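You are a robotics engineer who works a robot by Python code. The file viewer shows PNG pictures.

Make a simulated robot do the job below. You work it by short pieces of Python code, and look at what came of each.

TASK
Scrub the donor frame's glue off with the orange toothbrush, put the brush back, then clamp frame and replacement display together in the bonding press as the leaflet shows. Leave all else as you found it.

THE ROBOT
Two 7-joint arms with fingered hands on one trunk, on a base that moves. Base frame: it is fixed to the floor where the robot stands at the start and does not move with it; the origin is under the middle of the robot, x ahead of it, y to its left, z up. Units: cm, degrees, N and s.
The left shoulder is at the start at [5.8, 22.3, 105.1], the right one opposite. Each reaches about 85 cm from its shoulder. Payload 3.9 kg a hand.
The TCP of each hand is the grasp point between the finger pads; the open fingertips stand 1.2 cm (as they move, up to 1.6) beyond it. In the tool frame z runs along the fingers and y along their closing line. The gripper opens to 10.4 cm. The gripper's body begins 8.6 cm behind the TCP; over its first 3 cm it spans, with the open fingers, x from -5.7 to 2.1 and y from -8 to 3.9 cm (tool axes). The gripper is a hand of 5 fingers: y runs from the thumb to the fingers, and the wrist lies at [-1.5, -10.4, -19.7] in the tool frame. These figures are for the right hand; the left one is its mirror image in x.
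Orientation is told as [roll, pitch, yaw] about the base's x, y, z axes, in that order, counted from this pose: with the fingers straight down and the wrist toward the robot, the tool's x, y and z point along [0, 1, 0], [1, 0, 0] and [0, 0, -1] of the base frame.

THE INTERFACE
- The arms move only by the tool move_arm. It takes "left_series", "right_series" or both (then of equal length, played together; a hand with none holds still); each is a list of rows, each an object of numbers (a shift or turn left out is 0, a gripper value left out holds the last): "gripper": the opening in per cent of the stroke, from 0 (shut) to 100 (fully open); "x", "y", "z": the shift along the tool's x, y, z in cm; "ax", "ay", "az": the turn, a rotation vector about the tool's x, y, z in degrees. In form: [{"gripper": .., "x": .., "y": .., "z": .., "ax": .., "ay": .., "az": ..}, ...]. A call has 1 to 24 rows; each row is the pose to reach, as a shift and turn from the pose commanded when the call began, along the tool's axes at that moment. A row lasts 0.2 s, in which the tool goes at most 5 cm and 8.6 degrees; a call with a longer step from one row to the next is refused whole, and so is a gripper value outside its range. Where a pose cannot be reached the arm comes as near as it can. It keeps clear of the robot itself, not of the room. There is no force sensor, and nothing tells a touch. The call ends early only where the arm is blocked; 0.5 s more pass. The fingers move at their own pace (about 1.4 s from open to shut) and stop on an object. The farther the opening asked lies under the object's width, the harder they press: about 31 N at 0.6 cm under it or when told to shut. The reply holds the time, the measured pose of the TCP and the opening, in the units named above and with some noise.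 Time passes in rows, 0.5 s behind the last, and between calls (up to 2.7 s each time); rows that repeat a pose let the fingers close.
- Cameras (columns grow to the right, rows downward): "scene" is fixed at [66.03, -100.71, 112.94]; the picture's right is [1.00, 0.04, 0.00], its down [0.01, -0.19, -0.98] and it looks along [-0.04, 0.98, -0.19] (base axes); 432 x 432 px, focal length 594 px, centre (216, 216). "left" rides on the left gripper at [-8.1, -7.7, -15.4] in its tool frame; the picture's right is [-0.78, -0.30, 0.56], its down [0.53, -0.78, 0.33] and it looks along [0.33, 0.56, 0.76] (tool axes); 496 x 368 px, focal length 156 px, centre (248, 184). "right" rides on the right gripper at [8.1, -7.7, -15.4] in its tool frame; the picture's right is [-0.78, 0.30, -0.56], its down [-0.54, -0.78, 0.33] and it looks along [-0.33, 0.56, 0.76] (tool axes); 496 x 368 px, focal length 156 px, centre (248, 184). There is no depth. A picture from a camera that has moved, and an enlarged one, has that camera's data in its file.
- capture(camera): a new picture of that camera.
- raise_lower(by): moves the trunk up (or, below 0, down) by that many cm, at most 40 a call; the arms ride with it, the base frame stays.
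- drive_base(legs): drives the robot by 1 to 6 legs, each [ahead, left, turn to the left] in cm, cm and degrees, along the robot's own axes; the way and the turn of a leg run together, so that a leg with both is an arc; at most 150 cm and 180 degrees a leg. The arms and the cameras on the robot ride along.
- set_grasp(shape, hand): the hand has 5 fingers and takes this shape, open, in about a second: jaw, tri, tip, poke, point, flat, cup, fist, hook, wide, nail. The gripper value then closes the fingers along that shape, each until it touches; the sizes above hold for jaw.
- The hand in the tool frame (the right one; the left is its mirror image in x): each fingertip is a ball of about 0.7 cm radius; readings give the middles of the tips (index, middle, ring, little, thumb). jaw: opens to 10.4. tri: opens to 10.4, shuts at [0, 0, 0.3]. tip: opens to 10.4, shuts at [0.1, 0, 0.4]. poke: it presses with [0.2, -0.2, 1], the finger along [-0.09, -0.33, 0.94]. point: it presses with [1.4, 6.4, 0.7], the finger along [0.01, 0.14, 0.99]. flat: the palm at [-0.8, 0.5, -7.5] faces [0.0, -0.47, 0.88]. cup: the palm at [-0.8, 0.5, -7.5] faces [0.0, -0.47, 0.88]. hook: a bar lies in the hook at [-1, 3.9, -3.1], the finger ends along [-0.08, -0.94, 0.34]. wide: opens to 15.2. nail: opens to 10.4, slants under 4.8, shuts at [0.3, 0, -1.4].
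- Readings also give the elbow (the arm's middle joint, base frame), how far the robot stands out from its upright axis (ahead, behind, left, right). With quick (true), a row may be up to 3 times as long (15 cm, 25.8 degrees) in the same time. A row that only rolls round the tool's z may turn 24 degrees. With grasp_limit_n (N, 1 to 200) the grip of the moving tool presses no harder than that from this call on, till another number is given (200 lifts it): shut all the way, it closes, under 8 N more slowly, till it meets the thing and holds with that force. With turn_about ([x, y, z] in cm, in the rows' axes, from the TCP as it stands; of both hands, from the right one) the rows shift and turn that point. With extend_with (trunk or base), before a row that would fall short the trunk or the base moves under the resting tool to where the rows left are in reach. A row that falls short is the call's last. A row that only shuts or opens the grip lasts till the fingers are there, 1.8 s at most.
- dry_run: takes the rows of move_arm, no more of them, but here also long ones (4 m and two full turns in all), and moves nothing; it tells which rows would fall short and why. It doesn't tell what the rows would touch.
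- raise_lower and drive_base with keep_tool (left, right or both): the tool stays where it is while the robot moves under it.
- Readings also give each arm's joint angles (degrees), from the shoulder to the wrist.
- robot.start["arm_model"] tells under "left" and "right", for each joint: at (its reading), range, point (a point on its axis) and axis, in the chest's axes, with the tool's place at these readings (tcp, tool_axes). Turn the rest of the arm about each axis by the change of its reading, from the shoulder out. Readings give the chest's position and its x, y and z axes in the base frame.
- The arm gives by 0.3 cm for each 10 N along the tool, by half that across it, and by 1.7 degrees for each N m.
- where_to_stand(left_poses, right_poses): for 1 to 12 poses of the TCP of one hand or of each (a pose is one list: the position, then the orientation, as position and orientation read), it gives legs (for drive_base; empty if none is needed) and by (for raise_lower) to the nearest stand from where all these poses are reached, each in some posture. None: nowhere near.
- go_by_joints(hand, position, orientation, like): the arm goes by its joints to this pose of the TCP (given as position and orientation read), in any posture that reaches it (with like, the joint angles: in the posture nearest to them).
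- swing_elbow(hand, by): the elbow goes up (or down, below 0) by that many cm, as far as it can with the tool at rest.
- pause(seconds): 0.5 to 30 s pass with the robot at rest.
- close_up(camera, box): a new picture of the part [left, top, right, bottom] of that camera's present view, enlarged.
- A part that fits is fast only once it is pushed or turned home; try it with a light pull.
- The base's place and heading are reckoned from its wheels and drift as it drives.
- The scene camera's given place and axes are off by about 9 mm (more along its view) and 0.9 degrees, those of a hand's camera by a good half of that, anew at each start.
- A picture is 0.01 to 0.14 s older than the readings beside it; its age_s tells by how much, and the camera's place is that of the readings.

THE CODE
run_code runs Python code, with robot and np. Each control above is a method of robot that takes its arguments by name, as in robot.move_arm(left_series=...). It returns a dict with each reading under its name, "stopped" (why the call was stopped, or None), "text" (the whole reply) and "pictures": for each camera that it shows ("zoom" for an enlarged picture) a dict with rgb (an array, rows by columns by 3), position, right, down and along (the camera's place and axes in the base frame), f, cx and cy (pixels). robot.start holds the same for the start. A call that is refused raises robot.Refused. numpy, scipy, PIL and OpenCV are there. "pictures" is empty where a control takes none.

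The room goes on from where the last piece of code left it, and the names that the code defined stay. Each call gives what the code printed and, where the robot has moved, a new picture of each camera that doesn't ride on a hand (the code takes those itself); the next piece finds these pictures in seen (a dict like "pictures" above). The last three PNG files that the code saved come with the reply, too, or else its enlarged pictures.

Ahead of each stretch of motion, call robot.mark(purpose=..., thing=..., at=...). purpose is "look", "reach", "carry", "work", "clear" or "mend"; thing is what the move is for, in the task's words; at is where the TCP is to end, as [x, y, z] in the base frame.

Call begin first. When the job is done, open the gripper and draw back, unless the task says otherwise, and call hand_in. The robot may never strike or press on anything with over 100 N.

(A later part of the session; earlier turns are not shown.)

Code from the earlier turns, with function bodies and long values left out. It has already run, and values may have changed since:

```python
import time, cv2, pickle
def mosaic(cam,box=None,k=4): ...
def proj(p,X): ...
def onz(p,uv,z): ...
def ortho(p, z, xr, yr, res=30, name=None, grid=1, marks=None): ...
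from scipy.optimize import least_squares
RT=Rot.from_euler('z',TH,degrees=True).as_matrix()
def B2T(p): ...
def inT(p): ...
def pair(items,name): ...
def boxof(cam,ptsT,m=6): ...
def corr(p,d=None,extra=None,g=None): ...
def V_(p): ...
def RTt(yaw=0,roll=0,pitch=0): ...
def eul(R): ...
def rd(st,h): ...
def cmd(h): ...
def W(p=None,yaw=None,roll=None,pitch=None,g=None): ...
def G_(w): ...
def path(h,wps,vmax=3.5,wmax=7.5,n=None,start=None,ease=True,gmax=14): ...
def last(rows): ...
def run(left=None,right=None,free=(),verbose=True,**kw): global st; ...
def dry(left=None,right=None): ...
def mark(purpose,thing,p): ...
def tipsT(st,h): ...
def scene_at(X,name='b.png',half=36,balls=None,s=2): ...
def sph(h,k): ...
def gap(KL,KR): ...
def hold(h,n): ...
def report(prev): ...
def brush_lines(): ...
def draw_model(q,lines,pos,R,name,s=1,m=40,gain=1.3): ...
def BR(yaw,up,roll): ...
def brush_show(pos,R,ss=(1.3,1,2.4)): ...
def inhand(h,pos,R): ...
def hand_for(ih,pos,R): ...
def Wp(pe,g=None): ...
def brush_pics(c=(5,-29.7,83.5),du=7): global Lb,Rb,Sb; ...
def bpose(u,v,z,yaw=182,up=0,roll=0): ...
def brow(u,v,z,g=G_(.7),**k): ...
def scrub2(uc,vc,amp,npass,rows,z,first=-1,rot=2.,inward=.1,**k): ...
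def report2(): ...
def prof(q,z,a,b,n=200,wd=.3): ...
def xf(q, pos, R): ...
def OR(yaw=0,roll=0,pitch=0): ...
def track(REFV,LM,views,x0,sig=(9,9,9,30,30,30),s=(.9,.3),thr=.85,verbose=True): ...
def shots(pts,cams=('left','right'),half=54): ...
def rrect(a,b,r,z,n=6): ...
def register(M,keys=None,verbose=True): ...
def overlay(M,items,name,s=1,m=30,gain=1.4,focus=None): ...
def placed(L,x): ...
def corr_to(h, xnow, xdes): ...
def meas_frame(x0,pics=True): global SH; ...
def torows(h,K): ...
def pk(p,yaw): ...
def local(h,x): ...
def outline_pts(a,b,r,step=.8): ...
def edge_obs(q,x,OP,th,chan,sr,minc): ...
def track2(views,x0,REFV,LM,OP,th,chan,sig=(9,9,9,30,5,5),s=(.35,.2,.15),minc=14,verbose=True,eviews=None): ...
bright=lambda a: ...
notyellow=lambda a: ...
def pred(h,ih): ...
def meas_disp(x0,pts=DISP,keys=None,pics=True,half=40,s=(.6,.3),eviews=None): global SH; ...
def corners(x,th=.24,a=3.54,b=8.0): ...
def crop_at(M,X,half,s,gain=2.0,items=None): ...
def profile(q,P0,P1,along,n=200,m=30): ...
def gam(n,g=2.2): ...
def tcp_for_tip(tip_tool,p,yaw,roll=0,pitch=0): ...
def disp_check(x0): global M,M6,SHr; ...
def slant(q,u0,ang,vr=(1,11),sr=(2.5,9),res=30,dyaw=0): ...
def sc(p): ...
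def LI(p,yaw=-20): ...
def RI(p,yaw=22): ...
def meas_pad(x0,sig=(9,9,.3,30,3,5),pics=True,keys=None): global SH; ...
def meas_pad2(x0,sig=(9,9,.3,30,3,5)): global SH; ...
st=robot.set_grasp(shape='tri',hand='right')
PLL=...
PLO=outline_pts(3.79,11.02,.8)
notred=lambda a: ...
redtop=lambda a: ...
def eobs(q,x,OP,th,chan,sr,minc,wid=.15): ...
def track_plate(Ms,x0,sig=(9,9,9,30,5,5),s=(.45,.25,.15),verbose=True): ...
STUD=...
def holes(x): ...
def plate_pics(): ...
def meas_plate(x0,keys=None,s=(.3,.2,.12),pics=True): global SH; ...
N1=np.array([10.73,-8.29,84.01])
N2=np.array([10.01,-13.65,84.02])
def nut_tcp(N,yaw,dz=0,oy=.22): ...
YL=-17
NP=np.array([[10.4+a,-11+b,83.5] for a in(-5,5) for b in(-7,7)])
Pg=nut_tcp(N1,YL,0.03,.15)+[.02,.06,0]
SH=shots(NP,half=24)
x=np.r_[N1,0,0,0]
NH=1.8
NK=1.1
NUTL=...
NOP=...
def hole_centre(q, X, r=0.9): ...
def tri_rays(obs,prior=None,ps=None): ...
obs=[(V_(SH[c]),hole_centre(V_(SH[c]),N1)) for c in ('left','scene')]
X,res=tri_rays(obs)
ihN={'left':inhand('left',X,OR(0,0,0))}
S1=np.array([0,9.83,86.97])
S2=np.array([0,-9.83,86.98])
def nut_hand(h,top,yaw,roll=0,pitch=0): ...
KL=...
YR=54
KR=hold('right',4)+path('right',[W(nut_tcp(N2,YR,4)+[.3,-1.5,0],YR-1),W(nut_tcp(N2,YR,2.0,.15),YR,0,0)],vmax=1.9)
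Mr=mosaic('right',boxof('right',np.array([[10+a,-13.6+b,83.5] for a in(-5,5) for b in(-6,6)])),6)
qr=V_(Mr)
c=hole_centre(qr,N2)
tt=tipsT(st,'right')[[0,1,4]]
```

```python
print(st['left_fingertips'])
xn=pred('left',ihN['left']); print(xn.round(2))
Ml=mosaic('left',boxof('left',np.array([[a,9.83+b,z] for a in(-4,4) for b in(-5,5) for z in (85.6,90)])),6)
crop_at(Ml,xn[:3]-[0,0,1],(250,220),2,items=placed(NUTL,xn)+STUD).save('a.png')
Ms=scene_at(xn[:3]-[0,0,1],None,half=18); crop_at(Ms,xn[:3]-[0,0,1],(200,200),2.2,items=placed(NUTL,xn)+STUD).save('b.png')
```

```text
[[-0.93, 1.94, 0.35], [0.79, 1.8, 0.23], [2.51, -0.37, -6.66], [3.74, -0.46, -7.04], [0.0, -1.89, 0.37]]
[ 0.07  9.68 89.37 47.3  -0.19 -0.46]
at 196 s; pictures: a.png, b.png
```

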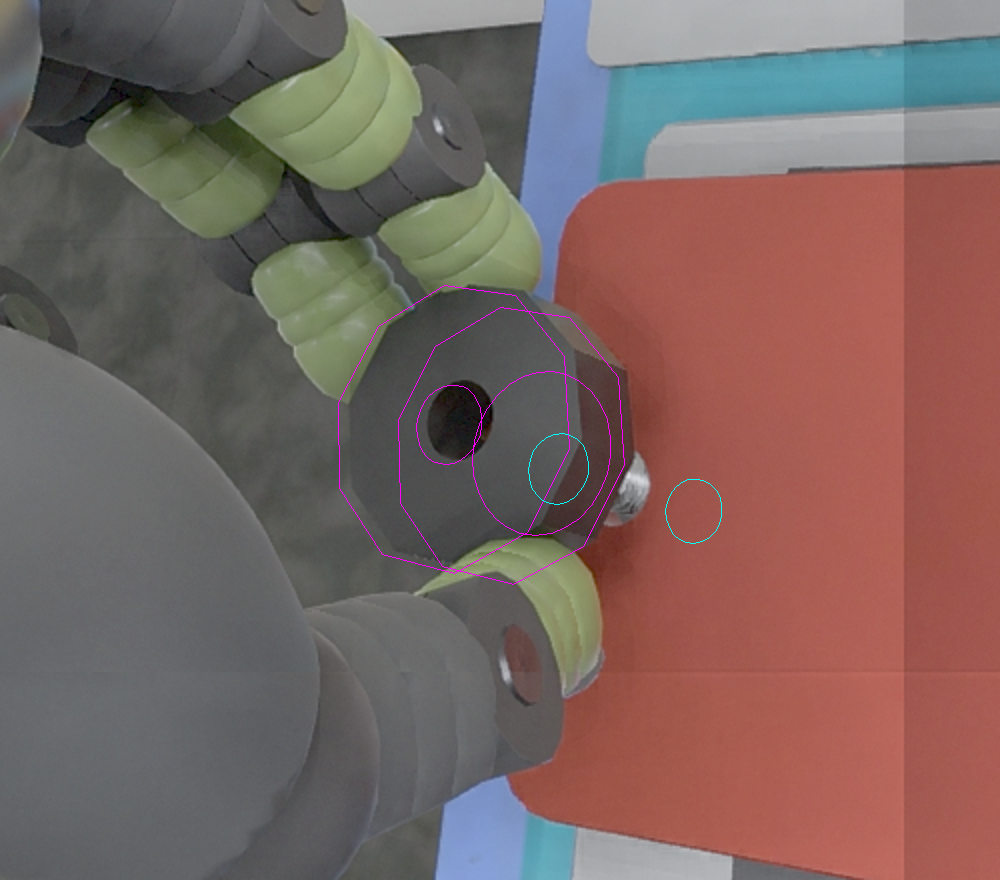

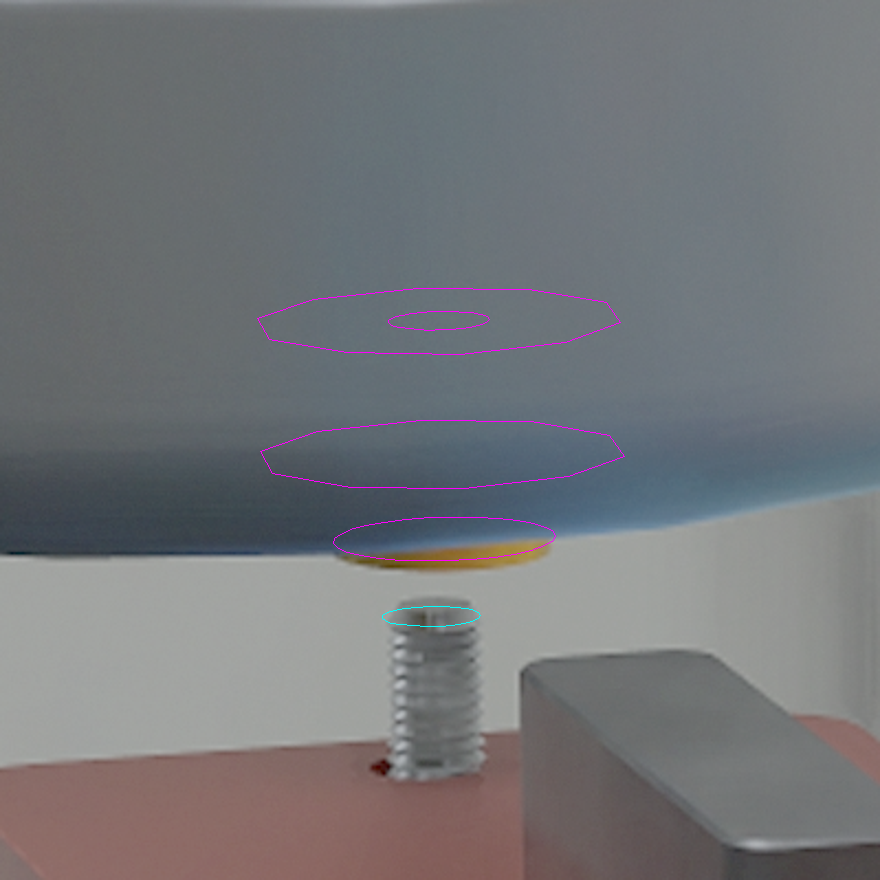

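```python
Pg=nut_tcp(N2,YR,0.1,.15)+[.08,-.04,0]
KR=path('right',[W(Pg,YR,0,0,G_(4.2))],vmax=.8)
KR+=path('right',[W(g=G_(2.0))],start=last(KR),gmax=8); KR+=[KR[-1]]
mark('reach','knob nuts',Pg)
run(right=KR,grasp_limit_n=18)
print(tipsT(st,'right')[[0,1,4]].round(2), st['right_fingertips'])
Mr=mosaic('right',boxof('right',np.array([[10+a,-13.6+b,83.5] for a in(-5,5) for b in(-6,6)])),6); qr=V_(Mr)
X=onz(qr,hole_centre(qr,N2),84.02); print(X.round(2))
ihN['right']=inhand('right',X,OR(0,0,0)); print(ihN['right'][0].round(2))
crop_at(Mr,N2,(170,150),3,items=placed(NUTL,np.r_[X,0,0,0])).save('a.png')
Ms=scene_at(N2,None,half=18); crop_at(Ms,N2,(200,150),2.4,items=placed(NUTL,np.r_[X,0,0,0])).save('b.png')
YS=115
KR=path('right',[W(cmd('right')[0]+[-.2,.1,2.4],YR+3),W([5,-11.8,90.3],80),W(nut_hand('right',S2+[.5,-.2,NH+1.9],YS-8),YS-8),W(nut_hand('right',S2+[0,0,NH+.7],YS),YS,0,0)],vmax=2.6)
print(len(KR),gap(hold('left',1),KR)); dry(None,KR)
# turning ranges
for h,Sx,y0,y1 in(('right',S2,YS,-40),('left',S1,30,-125)):
    K=[np.r_[nut_hand(h,Sx+[0,0,1.0],y),y,0,0,20] for y in np.linspace(y0,y1,12)]
    dry(**{h:K})
```

```text
rows 10 t 199.0
right T [  9.85 -13.81  83.86] ypr [53.7 -0.1  0.1] | err [-0.15  0.    0.03] [-0.3 -0.1  0.1] w 2.56 q [97, 30, -88, 84, 87, -54, 1]
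[[ 10.3  -11.72  83.41]
 [ 11.8  -12.73  83.59]
 [  8.81 -15.3   83.63]] [[0.88, 1.95, 0.45], [-0.93, 2.02, 0.27], [-2.46, -0.62, -6.28], [-3.55, -0.71, -6.92], [-0.04, -1.82, 0.23]]
[ 10.25 -13.65  84.02]
[-0.22  0.36 -0.16]
11 [ 9.2  9.2  9.7 10.3  8.6  7.3  6.2  5.3  4.8  5.1  5.5]
every row is in reach
right fingertips at the last pose, as now bent (base frame): [[59.4, 5.9, 88.8], [60.6, 7.2, 88.9], [63.5, 6.3, 95.5], [64.4, 7.1, 96.1], [62.6, 3.8, 89.0]]
every row is in reach
right fingertips at the last pose, as now bent (base frame): [[63.1, 6.0, 87.3], [62.5, 4.3, 87.4], [59.5, 3.9, 94.0], [59.0, 2.8, 94.6], [59.3, 6.6, 87.5]]
every row is in reach
left fingertips at the last pose, as now bent (base frame): [[54.0, 22.8, 87.3], [55.7, 22.4, 87.4], [57.9, 24.0, 94.3], [59.1, 23.7, 94.8], [55.9, 26.2, 87.4]]
at 199 s; pictures: scene, a.png, b.png
```

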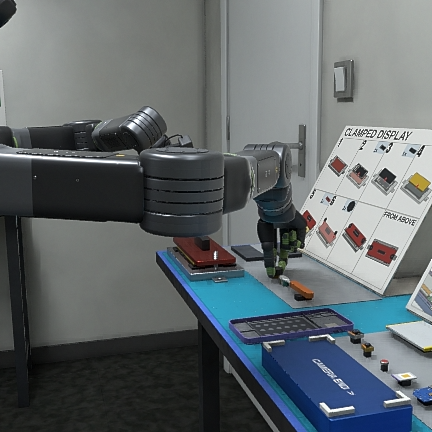

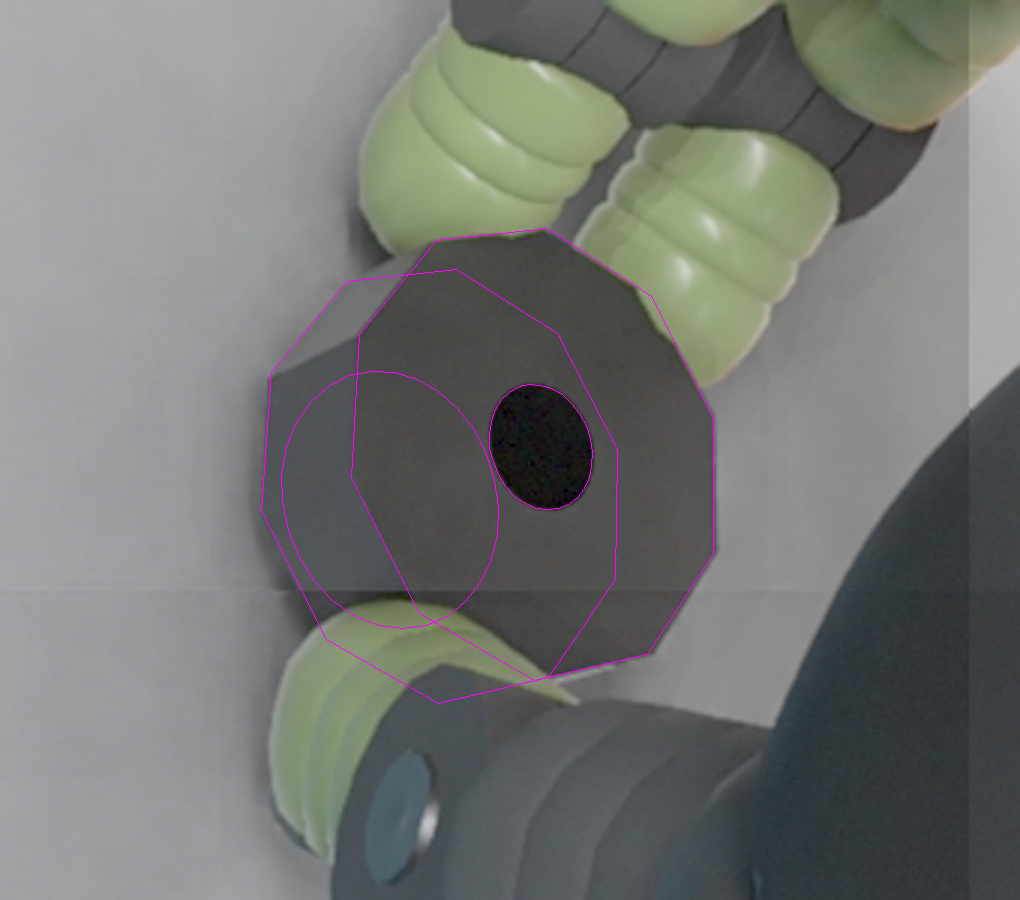

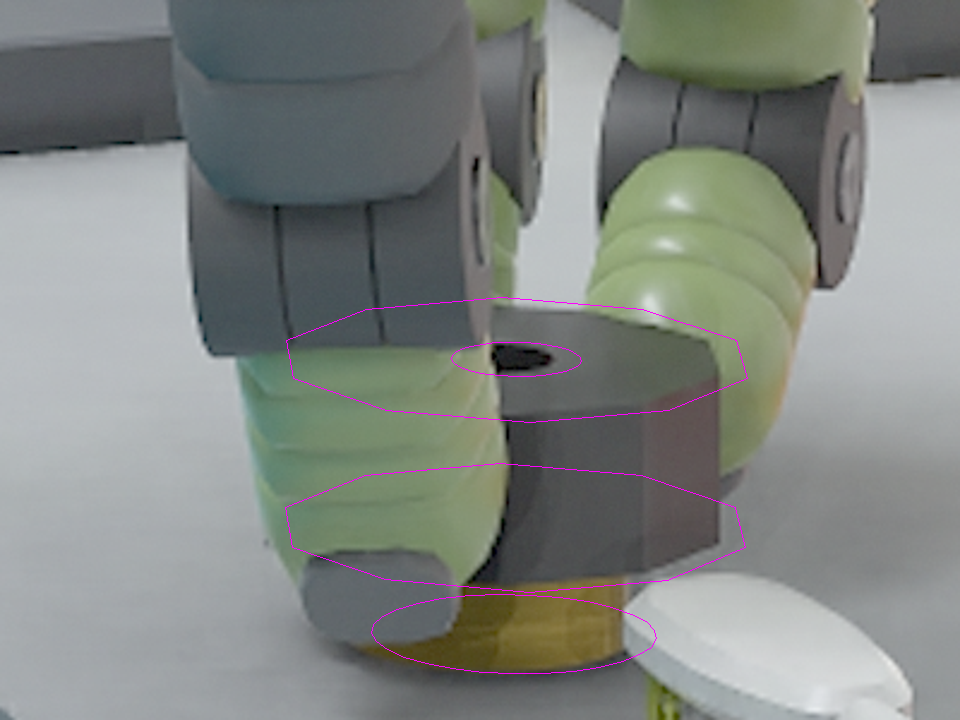

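```python
MNT={'left':(np.array([-8.1,-7.7,-15.4]),np.array([[-.78,-.30,.56],[.53,-.78,.33],[.33,.56,.76]])),'right':(np.array([8.1,-7.7,-15.4]),np.array([[-.78,.30,-.56],[-.54,-.78,.33],[-.33,.56,.76]]))}
def tool_of(M):
    h=M['cam']; U,_,Vt=np.linalg.svd(MNT[h][1]); A=U@Vt
    C=np.array([M['right'],M['down'],M['along']],float); R=C.T@A
    U,_,Vt=np.linalg.svd(R); R=U@Vt
    return B2T(np.array(M['position'])-R@MNT[h][0]),RT.T@R
pt,Rt=tool_of(Mr); print(pt.round(2),eul(Rt).round(2),rd(st,'right')[0].round(2),eul(rd(st,'right')[1]).round(2))
print((Rt.T@(X-pt)).round(2))
pt,Rt=tool_of(Ml); ql=V_(Ml); Xl=onz(ql,hole_centre(ql,xn[:3]),xn[2]-.06); print(pt.round(2),eul(Rt).round(2),Xl.round(2),(Rt.T@(Xl-pt)).round(2))
```

```text
[  9.83 -13.86  84.01] [53.47 -0.08  0.05] [  9.85 -13.81  83.86] [53.7  -0.08  0.06]
[-0.21  0.41 -0.01]
[-0.08  9.89 89.18] [30.13  0.07 -0.18] [ 0.13  9.59 89.31] [-0.37  0.03 -0.13]
at 199 s; pictures: none, as the robot has not moved
```

```python
Ps=[]
for i in range(8):
    r=robot.capture(camera='right'); p_=dict(r['pictures']['right']); p_['cam']='right'
    pt,Rt=tool_of(p_); Ps.append(np.r_[pt,eul(Rt),B2T(r['right_position']) if 'right_position' in r else [0,0,0]])
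print(np.array(Ps).round(2))
```

```text
[[  9.83 -13.86  84.01  53.47  -0.08   0.05   0.     0.     0.  ]
 [  9.83 -13.86  84.01  53.47  -0.08   0.05   0.     0.     0.  ]
 [  9.83 -13.86  84.01  53.47  -0.08   0.05   0.     0.     0.  ]
 [  9.83 -13.86  84.01  53.47  -0.08   0.05   0.     0.     0.  ]
 [  9.83 -13.86  84.01  53.47  -0.08   0.05   0.     0.     0.  ]
 [  9.83 -13.86  84.01  53.47  -0.08   0.05   0.     0.     0.  ]
 [  9.83 -13.86  84.01  53.47  -0.08   0.05   0.     0.     0.  ]
 [  9.83 -13.86  84.01  53.47  -0.08   0.05   0.     0.     0.  ]]
at 199 s; pictures: none, as the robot has not moved
```

```python
ihN['right']=(np.array([-.12,.28,-.13]),ihN['right'][1]); ihN['left']=(np.array([-.2,.1,-.18]),ihN['left'][1])
KR=path('right',[W(cmd('right')[0]+[-.2,.1,2.4],YR+3),W([5,-11.8,90.3],80),W(nut_hand('right',S2+[.5,-.2,NH+1.9],YS-8),YS-8),W(nut_hand('right',S2+[0,0,NH+.7],YS),YS,0,0)],vmax=2.6)
mark('carry','knob nuts',KR[-1][:3])
run(right=KR)
xPL=np.array([-.04,-.06,85.64,-.05,0,0])
def reg_plate(M,verbose=True):
    M.pop('E',None); e=np.zeros(6); R=OR(*xPL[3:])
    for sr in (.35,.15):
        q=inT(corr(M,None,e)); eo=eobs(q,xPL,PLO,0,redtop,sr,8)
        if len(eo)<6: print('few plate edges',len(eo)); return
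        def f(e):
            q=inT(corr(M,None,e)); r=[]
            for pp,n,uv,ti in eo:
                a=proj(q,xPL[:3]+np.array([pp,pp+.1*np.array([-n[1],n[0],0])])@R.T); d=a[1]-a[0]; d/=np.linalg.norm(d); ee=uv-a[0]
                r.append((ee[0]*d[1]-ee[1]*d[0])*np.linalg.norm(xPL[:3]+pp-q['position'])/q['f']/.04)
            return np.r_[r,e/np.array([.08]*3+[.13]*3)]
        s=least_squares(f,e,loss='cauchy'); e=s.x
    M['E']=e
    if verbose: print(M['cam'],'E',e.round(2),'edges',len(eo),'med',round(float(np.median(np.abs(s.fun[:-6])))*.04,3))
def look_nuts(tops,scene=True):
    global SH
    SH={}
    for c,Sx in(('left',S1),('right',S2)):
        pts=np.array([[a,b,z] for a in(-4.5,4.5) for b in(-12,12) for z in (85.6,89)])
        b=boxof(c,pts); SH[c]=mosaic(c,b,6); reg_plate(SH[c])
    SH['s1']=scene_at(tops['left']-[0,0,1.2],None,half=18); SH['s2']=scene_at(tops['right']-[0,0,1.2],None,half=18)
XN={h:pred(h,ihN[h]) for h in ihN}; print({h:XN[h].round(2) for h in XN})
look_nuts({h:XN[h][:3] for h in XN})
def nut_pics():
    it=placed(NUTL,XN['left'])+placed(NUTL,XN['right'])+STUD+placed(PLL[:1],xPL)
    for k,h,nm in(('s1','left','1'),('s2','right','2')): crop_at(SH[k],XN[h][:3]-[0,0,1.2],(200,200),1.7,gain=1.6,items=it).save('/tmp/w/%s.bmp'%nm)
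    pair(['/tmp/w/1.bmp','/tmp/w/2.bmp'],'c.png')
    for h,nm in(('left','1'),('right','2')): crop_at(SH[h],XN[h][:3]-[0,0,1.2],(170,170),2,gain=1.6,items=it).save('/tmp/w/%s.bmp'%nm)
    pair(['/tmp/w/1.bmp','/tmp/w/2.bmp'],'a.png')
    for c,h,nm in(('right','left','1'),('left','right','2')): crop_at(SH[c],XN[h][:3]-[0,0,1.2],(136,136),2.5,gain=1.6,items=it).save('/tmp/w/%s.bmp'%nm)
    pair(['/tmp/w/1.bmp','/tmp/w/2.bmp'],'b.png')
nut_pics()
```

```text
rows 11 t 201.7
right T [ -0.12 -10.22  89.41] ypr [115.   -0.   -0.2] | err [-0.13 -0.09  0.06] [-0.  -0.  -0.2] w 2.57 q [96, 22, -76, 79, 115, -82, -58]
{'left': array([ 0.03,  9.51, 89.28, 47.3 , -0.19, -0.46]), 'right': array([-0.13, -9.92, 89.54, 61.3 ,  0.08, -0.18])}
left E [-0.02 -0.04  0.03  0.01  0.03 -0.07] edges 50 med 0.006
right E [ 0.12 -0.15 -0.06 -0.12 -0.04  0.14] edges 48 med 0.005
at 202 s; pictures: scene, c.png, a.png, b.png
```

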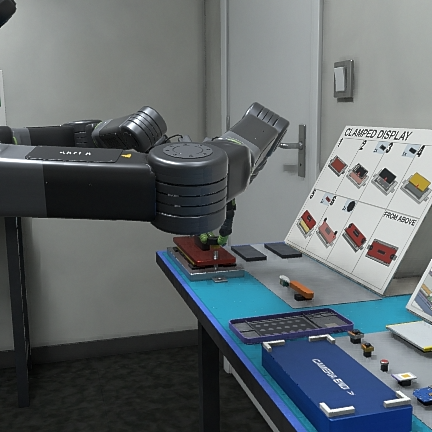

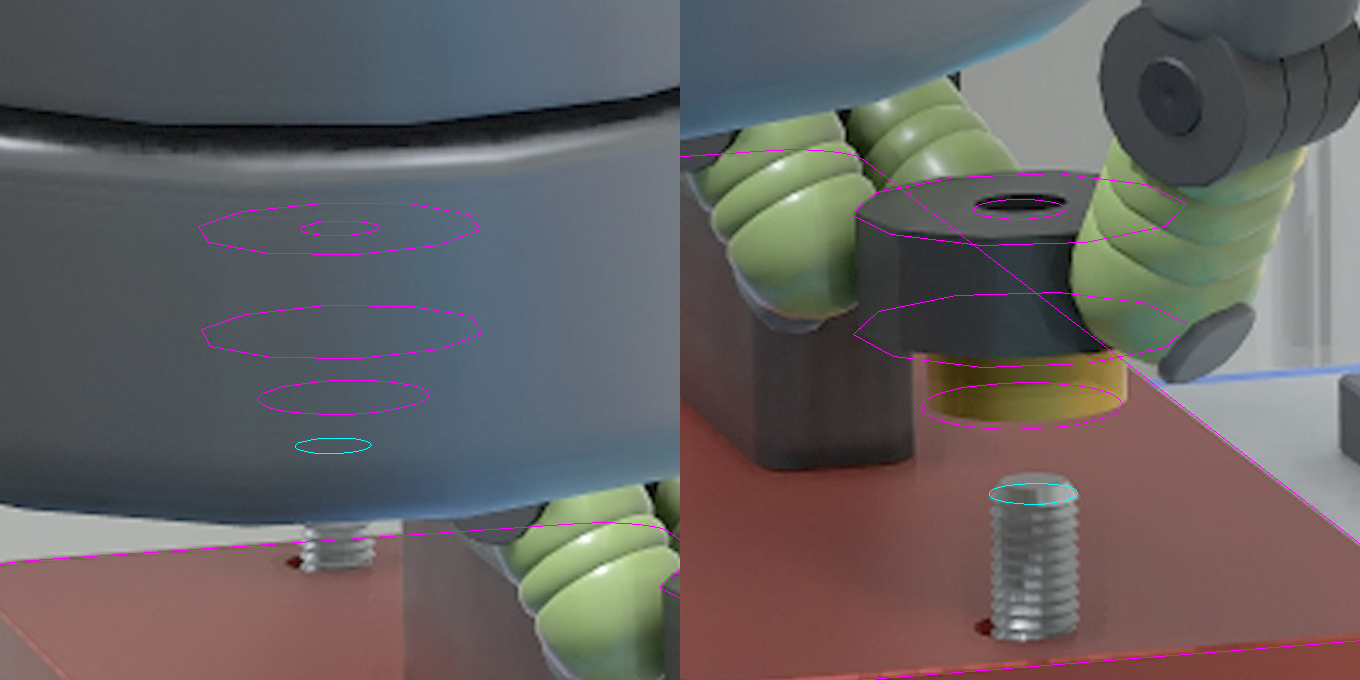

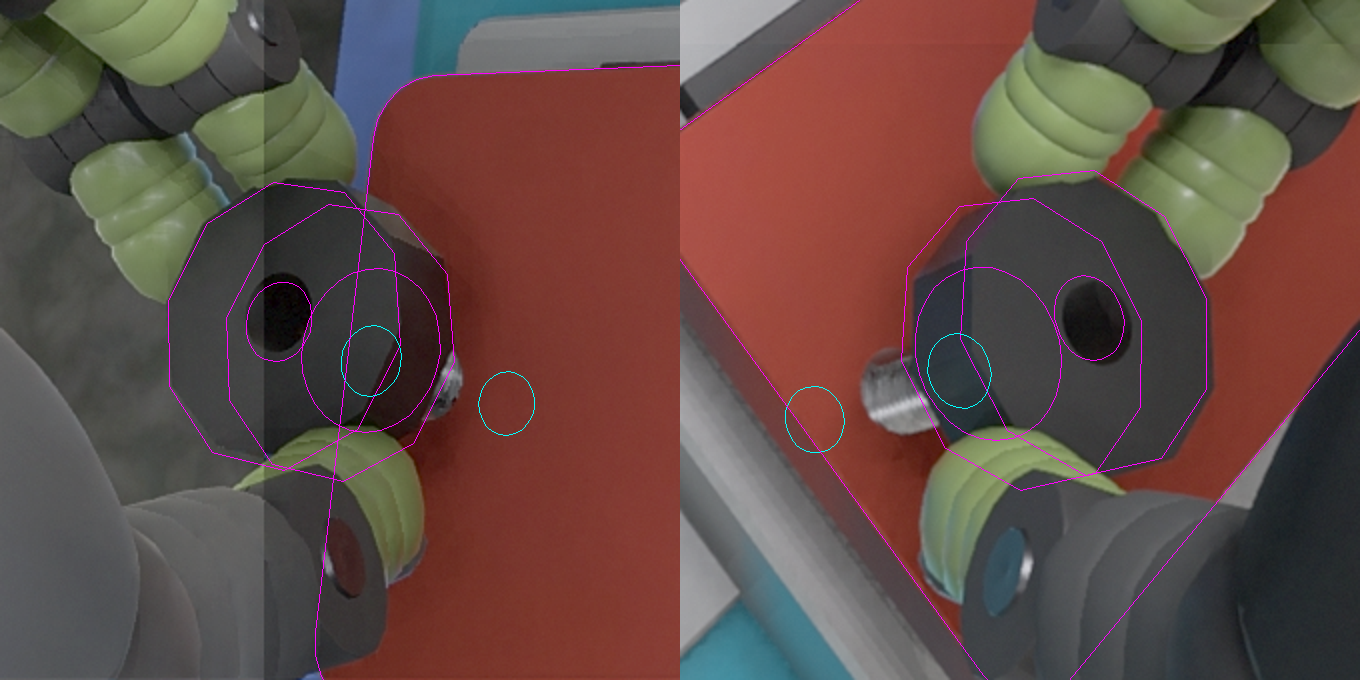

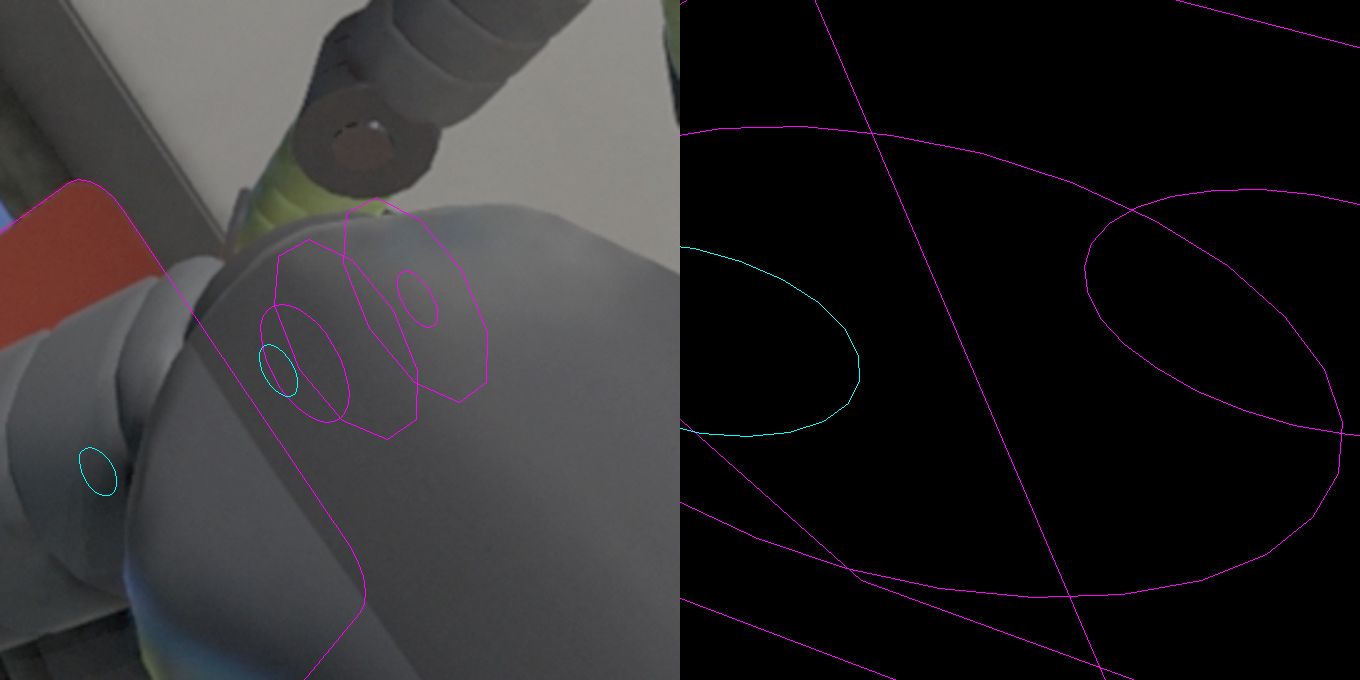

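```python
NHOLE=[(np.array([.41*np.cos(t),.41*np.sin(t),0]),np.array([np.cos(t),np.sin(t),0])) for t in np.radians(np.arange(0,360,24))]
def nobs(q,x,sr,scene=False):
    R=OR(*x[3:]); cam=R.T@(q['position']-x[:3]); out=[]
    items=[(p-[0,0,NK] if n@(cam-p)>0 else p.copy(),n,'s') for p,n in NOP]+[(p,n,'h') for p,n in NHOLE]
    for pp,n,kind in items:
        P=x[:3]+R@pp; tg=R@np.array([-n[1],n[0],0]); a=proj(q,np.array([P,P+.1*tg,P+.1*(R@n)])); d=a[1]-a[0]; d/=np.linalg.norm(d); nn=np.array([d[1],-d[0]])
        if nn@(a[2]-a[0])<0: nn=-nn
        k=q['f']/((P-q['position'])@q['along']); s=min(sr,.2 if kind=='h' else 9)*(.5 if scene and kind=='h' else 1)
        t=np.linspace(-s-.05,s+.05,41); acc=0
        for o in (-.05,0,.05):
            uv=(a[0]+np.outer(t,nn)*k+o*d*k-.5).astype(np.float32)
            acc=acc+cv2.remap(q['rgb'],uv[None,:,0],uv[None,:,1],cv2.INTER_LINEAR)[0].astype(float)/3
        a0=acc[:5].mean(0)
        if a0.max()>90 or a0.max()-a0.min()>22: continue
        ch=acc.mean(1) if kind=='h' else np.linalg.norm(acc-a0,axis=1)
        g=np.convolve(ch,[1,1,1,0,-1,-1,-1],'same'); g[:4]=g[-4:]=0; i=g.argmax()
        if g[i]<(18 if kind=='h' else 40) or i<5 or i>35: continue
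        w=np.clip(g[i-3:i+4]-g[i]*.5,0,None); ti=(w@t[i-3:i+4])/w.sum()
        out.append((pp,n,a[0]+ti*nn*k,k))
    return out
def track_nut(Ms_,x0,sig=(1,1,.1,20,4,4),s=(.25,.12,.08)):
    x=np.array(x0,float); x0=x.copy(); Vs=[V_(M) for M in Ms_]
    for sr in s:
        eo=[(vi,)+e for vi,(M,q) in enumerate(zip(Ms_,Vs)) for e in nobs(q,x,sr,M['cam']=='scene')]
        def f(x):
            R=OR(*x[3:]); r=[]
            for vi,pp,n,uv,k in eo:
                a=proj(Vs[vi],x[:3]+np.array([pp,pp+.1*np.array([-n[1],n[0],0])])@R.T); d=a[1]-a[0]; d/=np.linalg.norm(d); e=uv-a[0]
                r.append((e[0]*d[1]-e[1]*d[0])/k/.02)
            return np.r_[r,(x-x0)/np.array(sig)]
        sol=least_squares(f,x,loss='cauchy'); x=sol.x
    sd=np.sqrt(np.diag(np.linalg.pinv(sol.jac.T@sol.jac)))
    print('nut',x.round(2),'sd',sd.round(2),'n',np.bincount([e[0] for e in eo],minlength=len(Vs)),'bottom',(x[:3]+OR(*x[3:])@[0,0,-NH]).round(2))
    return x
XN['left']=track_nut([SH['left']],[.1,9.55,89.32,44,0,0],sig=(1,1,.03,20,4,4))
XN['right']=track_nut([SH['right'],SH['s2']],[-.1,-9.9,89.58,64,0,0])
nut_pics()
import os; os.remove('b.png')
```

```text
nut [ 0.12  9.51 89.31 51.27 -0.22  1.57] sd [0.01 0.02 0.03 1.99 0.89 1.15] n [27] bottom [ 0.07  9.5  87.51]
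nut [-0.06 -9.92 89.59 64.1  -0.89 -0.29] sd [0.01 0.01 0.01 1.95 0.37 0.67] n [33 25] bottom [-0.05 -9.94 87.79]
at 202 s; pictures: c.png, a.png
```

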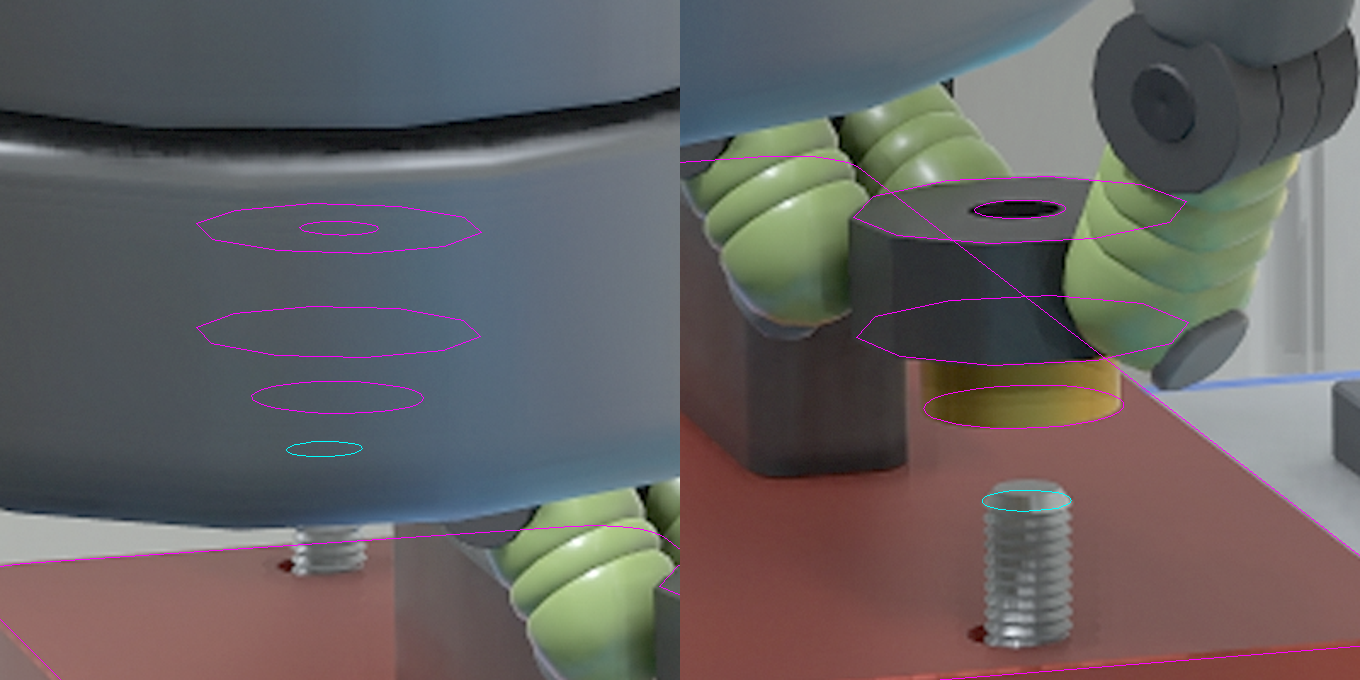

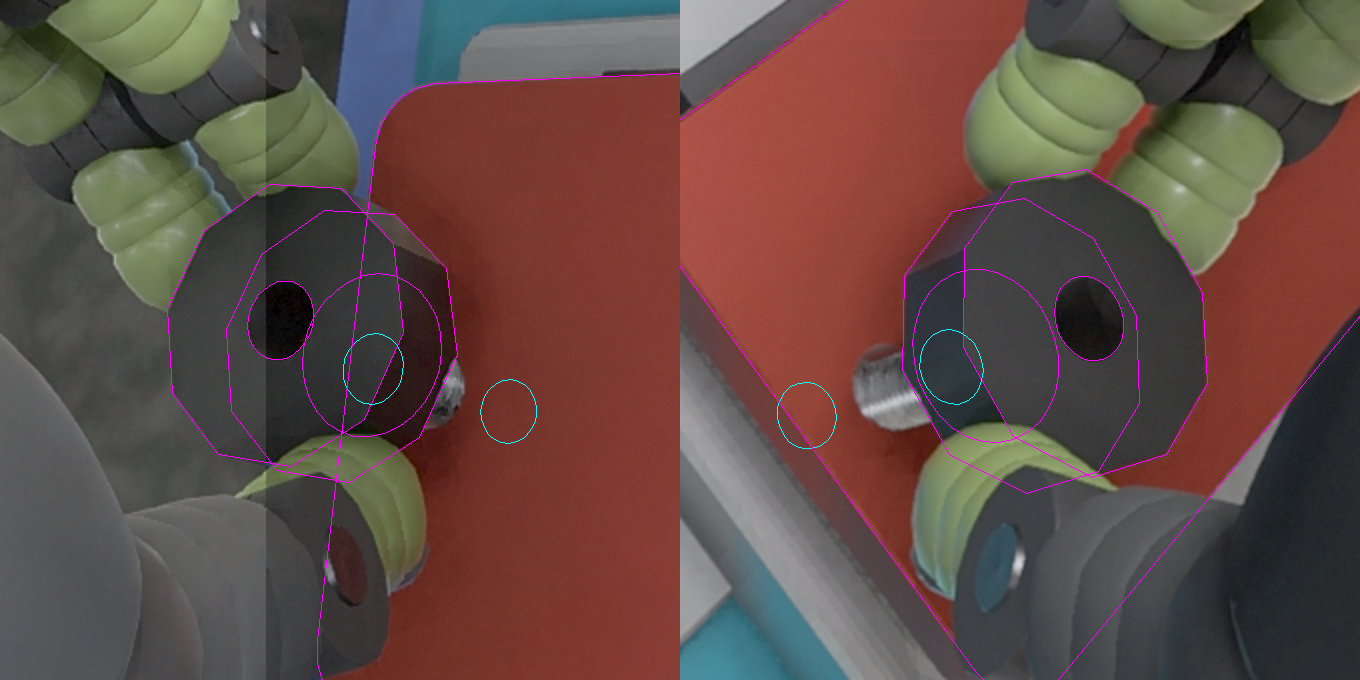

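```python
pL,eL,_=cmd('left'); pR,eR,_=cmd('right')
KL=path('left',[W(pL+[-.04,.33,-.42])],vmax=.25,n=4); KR=path('right',[W(pR+[.06,.11,-.72])],vmax=.25,n=4)
run(left=KL,right=KR)
xl0=XN['left']+[-.04,.33,-.42,0,0,0]; xr0=XN['right']+[.06,.11,-.72,0,0,0]
look_nuts({'left':xl0[:3],'right':xr0[:3]})
XN['right']=track_nut([SH['right'],SH['s2']],xr0)
print(st['left_position'][2]); 
XN['left']=track_nut([SH['left']],xl0,sig=(1,1,.05,20,4,4))
def nut_pics():
    it=placed(NUTL,XN['left'])+placed(NUTL,XN['right'])+STUD+placed(PLL[:1],xPL)
    for k,h,nm in(('s1','left','1'),('s2','right','2')): crop_at(SH[k],XN[h][:3]-[0,0,1.2],(200,200),1.7,gain=1.6,items=it).save('/tmp/w/%s.bmp'%nm)
    pair(['/tmp/w/1.bmp','/tmp/w/2.bmp'],'c.png')
    for h,nm in(('left','1'),('right','2')): crop_at(SH[h],XN[h][:3]-[0,0,1.2],(170,170),2,gain=1.6,items=it).save('/tmp/w/%s.bmp'%nm)
    pair(['/tmp/w/1.bmp','/tmp/w/2.bmp'],'a.png')
nut_pics()
for h in XN:
    q=V_(SH[h]); print(h,'nut in camera',(np.array([q['right'],q['down'],q['along']])@(XN[h][:3]-q['position'])).round(2))
```

```text
rows 5 t 202.8
left T [-0.15 10.18 88.71] ypr [30.2  0.  -0.2] | err [ 0.06 -0.02 -0.11] [ 0.2  0.  -0.2] w 2.38 q [100, 45, -84, 120, 56, -103, 98]
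right T [ -0.09 -10.04  88.59] ypr [114.9  -0.   -0.1] | err [-0.16 -0.02 -0.04] [-0.1 -0.  -0.1] w 2.57 q [95, 22, -76, 79, 114, -81, -58]
left E [-0.03 -0.09 -0.04 -0.    0.05 -0.09] edges 49 med 0.004
right E [ 0.21 -0.1   0.03 -0.04 -0.07 -0.02] edges 42 med 0.005
nut [ 0.01 -9.85 88.71 63.79 -1.13  0.07] sd [0.01 0.01 0.01 1.82 0.37 0.65] n [30 25] bottom [ 0.01 -9.88 86.91]
88.71
nut [ 0.13  9.94 88.91 51.1   0.04  0.89] sd [0.01 0.03 0.05 1.93 0.81 1.11] n [27] bottom [ 0.1   9.94 87.11]
left nut in camera [ 0.15  3.86 19.46]
right nut in camera [ 0.65  3.13 18.  ]
at 203 s; pictures: scene, c.png, a.png
```

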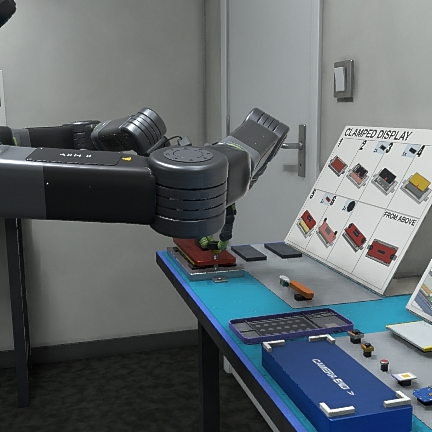

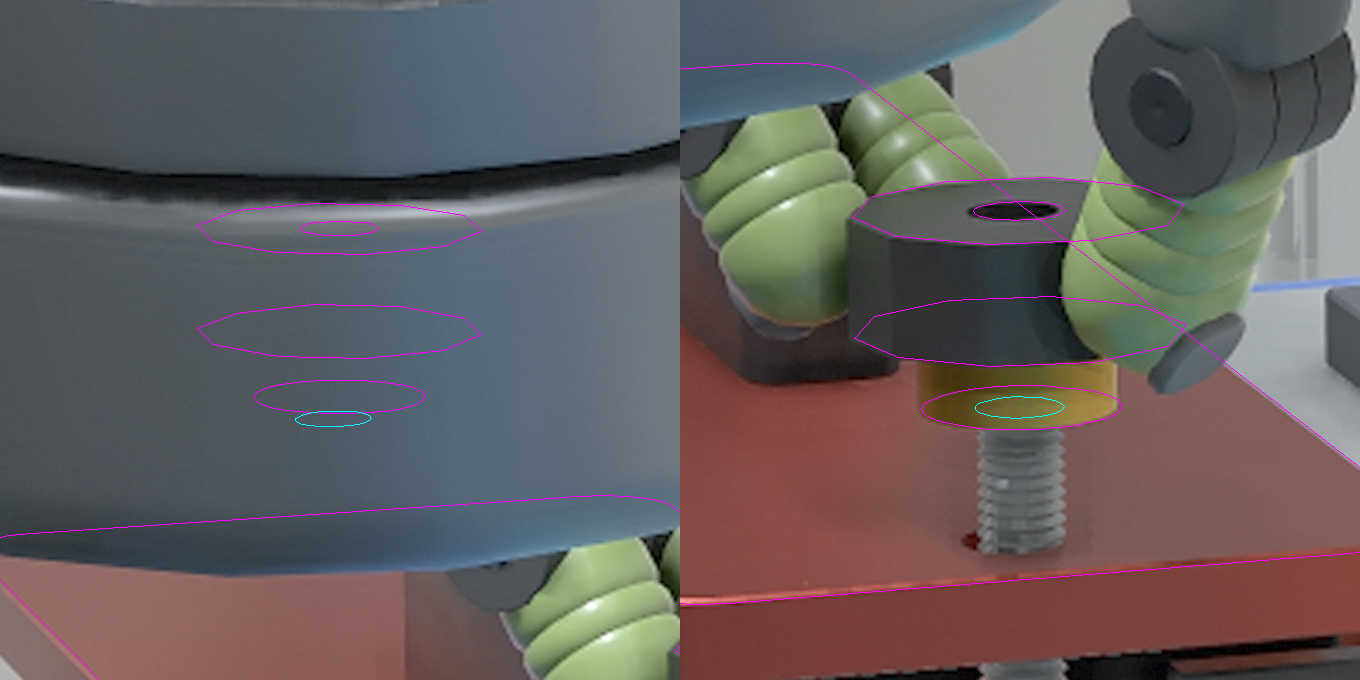

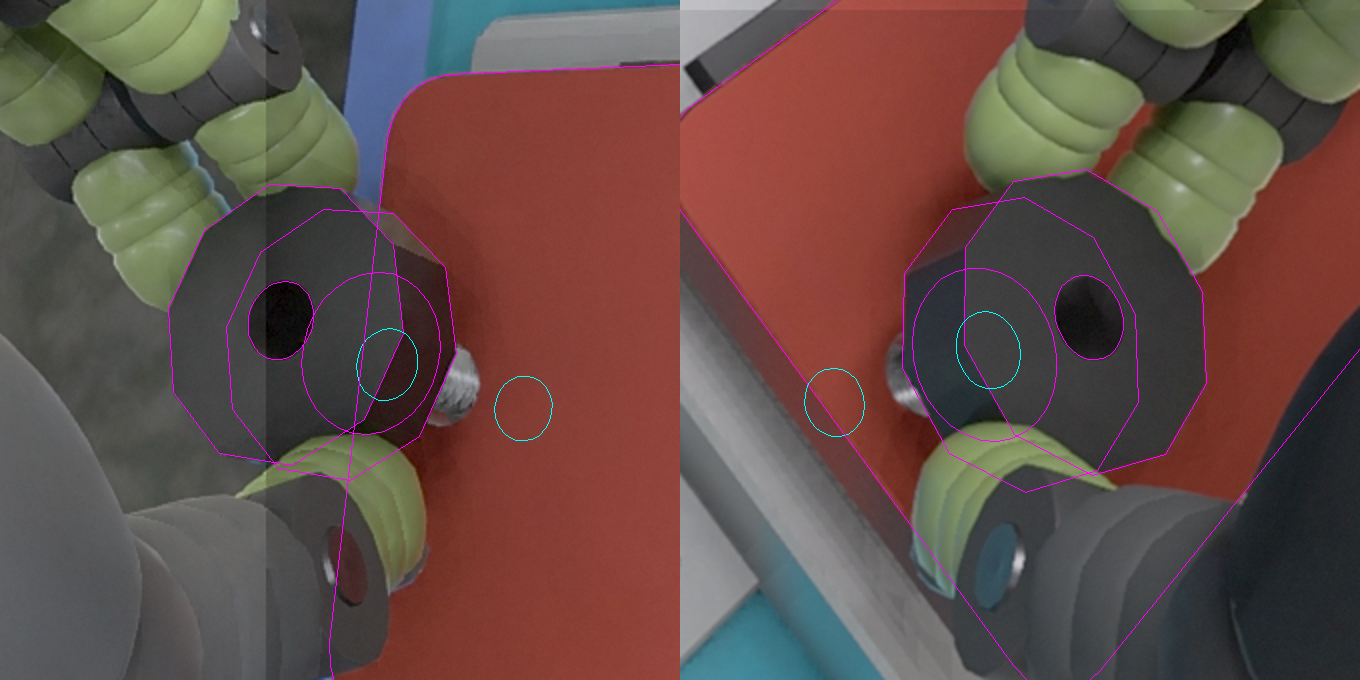

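```python
pL,eL,_=cmd('left'); pR,eR,_=cmd('right')
KL=path('left',[W(pL+[-.09,-.11,-.12]),W(pL+[-.09,-.11,-.55])],vmax=.22,n=4); KR=path('right',[W(pR+[0,.02,-.32])],vmax=.2,n=len(KL))
mark('work','knob nuts',KR[-1][:3])
run(left=KL,right=KR)
def meas_nuts(xl0,xr0,pics=True,sigl=(1,1,.1,20,3,3)):
    look_nuts({'left':np.array(xl0[:3]),'right':np.array(xr0[:3])})
    XN['right']=track_nut([SH['right'],SH['s2']],xr0)
    XN['left']=track_nut([SH['left']],xl0,sig=sigl)
    if pics: nut_pics()
meas_nuts([0.02,9.83,88.55,51,0,0],[0,-9.84,88.5,64,-.5,0])
for h in XN:
    q=V_(SH[h]); print(h,'nut in camera',(np.array([q['right'],q['down'],q['along']])@(XN[h][:3]-q['position'])).round(2))
```

```text
rows 5 t 204.3
left T [-0.24 10.21 88.56] ypr [30.2 -0.  -0.4] | err [0.06 0.11 0.29] [ 0.2 -0.  -0.4] w 2.28 q [100, 45, -84, 120, 56, -103, 99]
right T [ -0.07 -10.09  88.3 ] ypr [114.9  -0.   -0.1] | err [-0.14 -0.09 -0.01] [-0.1 -0.  -0.1] w 2.61 q [94, 22, -76, 79, 114, -81, -58]
left E [ 0.01 -0.05 -0.01  0.    0.   -0.03] edges 49 med 0.005
right E [ 0.17 -0.09 -0.   -0.03 -0.03 -0.11] edges 38 med 0.005
nut [-0.04 -9.86 88.47 62.57 -0.43 -1.1 ] sd [0.01 0.01 0.01 2.01 0.41 0.67] n [29 28] bottom [-0.01 -9.87 86.67]
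nut [-0.04 10.02 88.72 49.87 -2.01 -0.46] sd [0.02 0.06 0.08 1.96 1.01 1.14] n [25] bottom [-0.02  9.96 86.93]
left nut in camera [ 0.05  3.9  19.41]
right nut in camera [ 0.63  3.12 18.01]
at 204 s; pictures: scene, c.png, a.png
```

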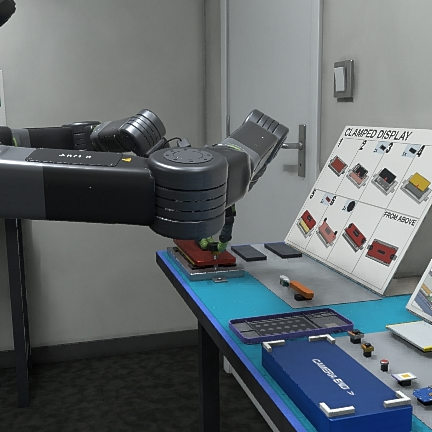

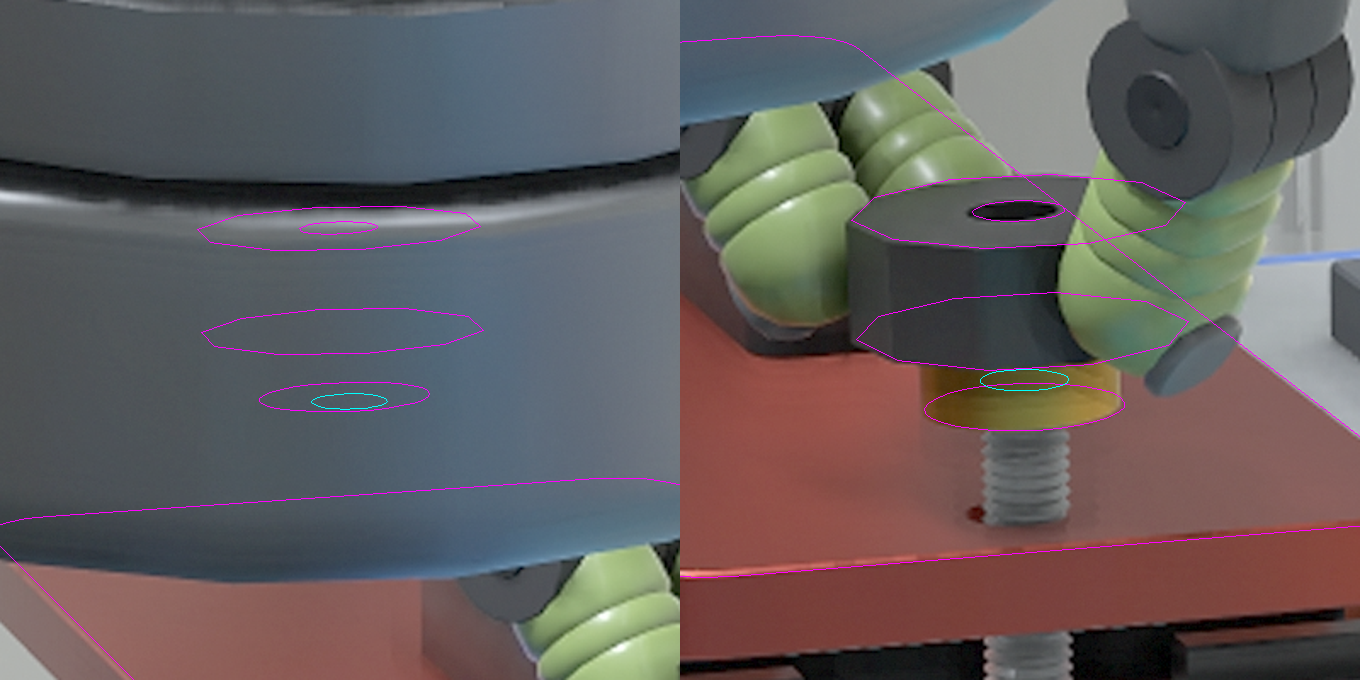

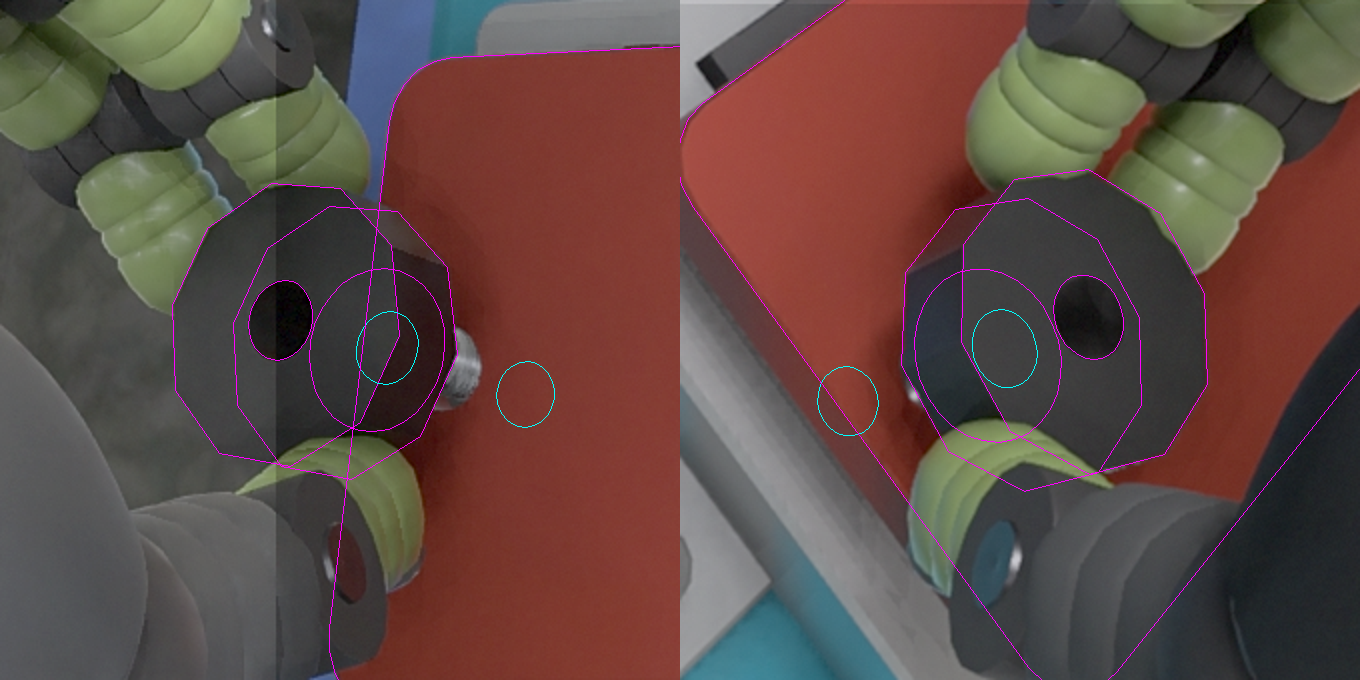

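```python
pL,eL,_=cmd('left'); pR,eR,_=cmd('right')
KL=path('left',[W(pL+[.02,-.19,.03])],vmax=.08,n=4); KR=path('right',[W(pR+[.02,.02,-.35])],vmax=.2,n=len(KL))
run(left=KL,right=KR)
meas_nuts([0.0,9.85,88.55,51,0,0],[0,-9.84,88.25,63,-.5,0])
for h in XN:
    q=V_(SH[h]); print(h,'nut in camera',(np.array([q['right'],q['down'],q['along']])@(XN[h][:3]-q['position'])).round(2))
```

```text
rows 4 t 205.7
left T [-0.29  9.83 88.24] ypr [30.2  0.  -0.2] | err [-0.01 -0.07 -0.06] [ 0.2  0.  -0.2] w 2.21 q [99, 45, -84, 121, 56, -103, 99]
right T [ -0.01 -10.    87.84] ypr [114.9  -0.2  -0.1] | err [-0.1  -0.01 -0.12] [-0.1 -0.2 -0.1] w 2.45 q [94, 22, -76, 79, 114, -80, -59]
left E [-0.01 -0.07  0.05 -0.01  0.01 -0.1 ] edges 48 med 0.005
right E [ 0.    0.02 -0.01  0.   -0.   -0.02] edges 35 med 0.006
nut [ -0.03 -10.15  88.31  66.22  -2.25   1.2 ] sd [0.02 0.02 0.02 3.78 1.41 1.66] n [24  3] bottom [ -0.07 -10.23  86.51]
nut [ 0.01  9.71 88.47 53.63 -0.65  0.66] sd [0.02 0.08 0.12 2.64 1.   1.24] n [23] bottom [-0.01  9.69 86.67]
left nut in camera [ 0.13  3.83 19.41]
right nut in camera [ 0.58  3.15 17.56]
at 206 s; pictures: scene, c.png, a.png
```

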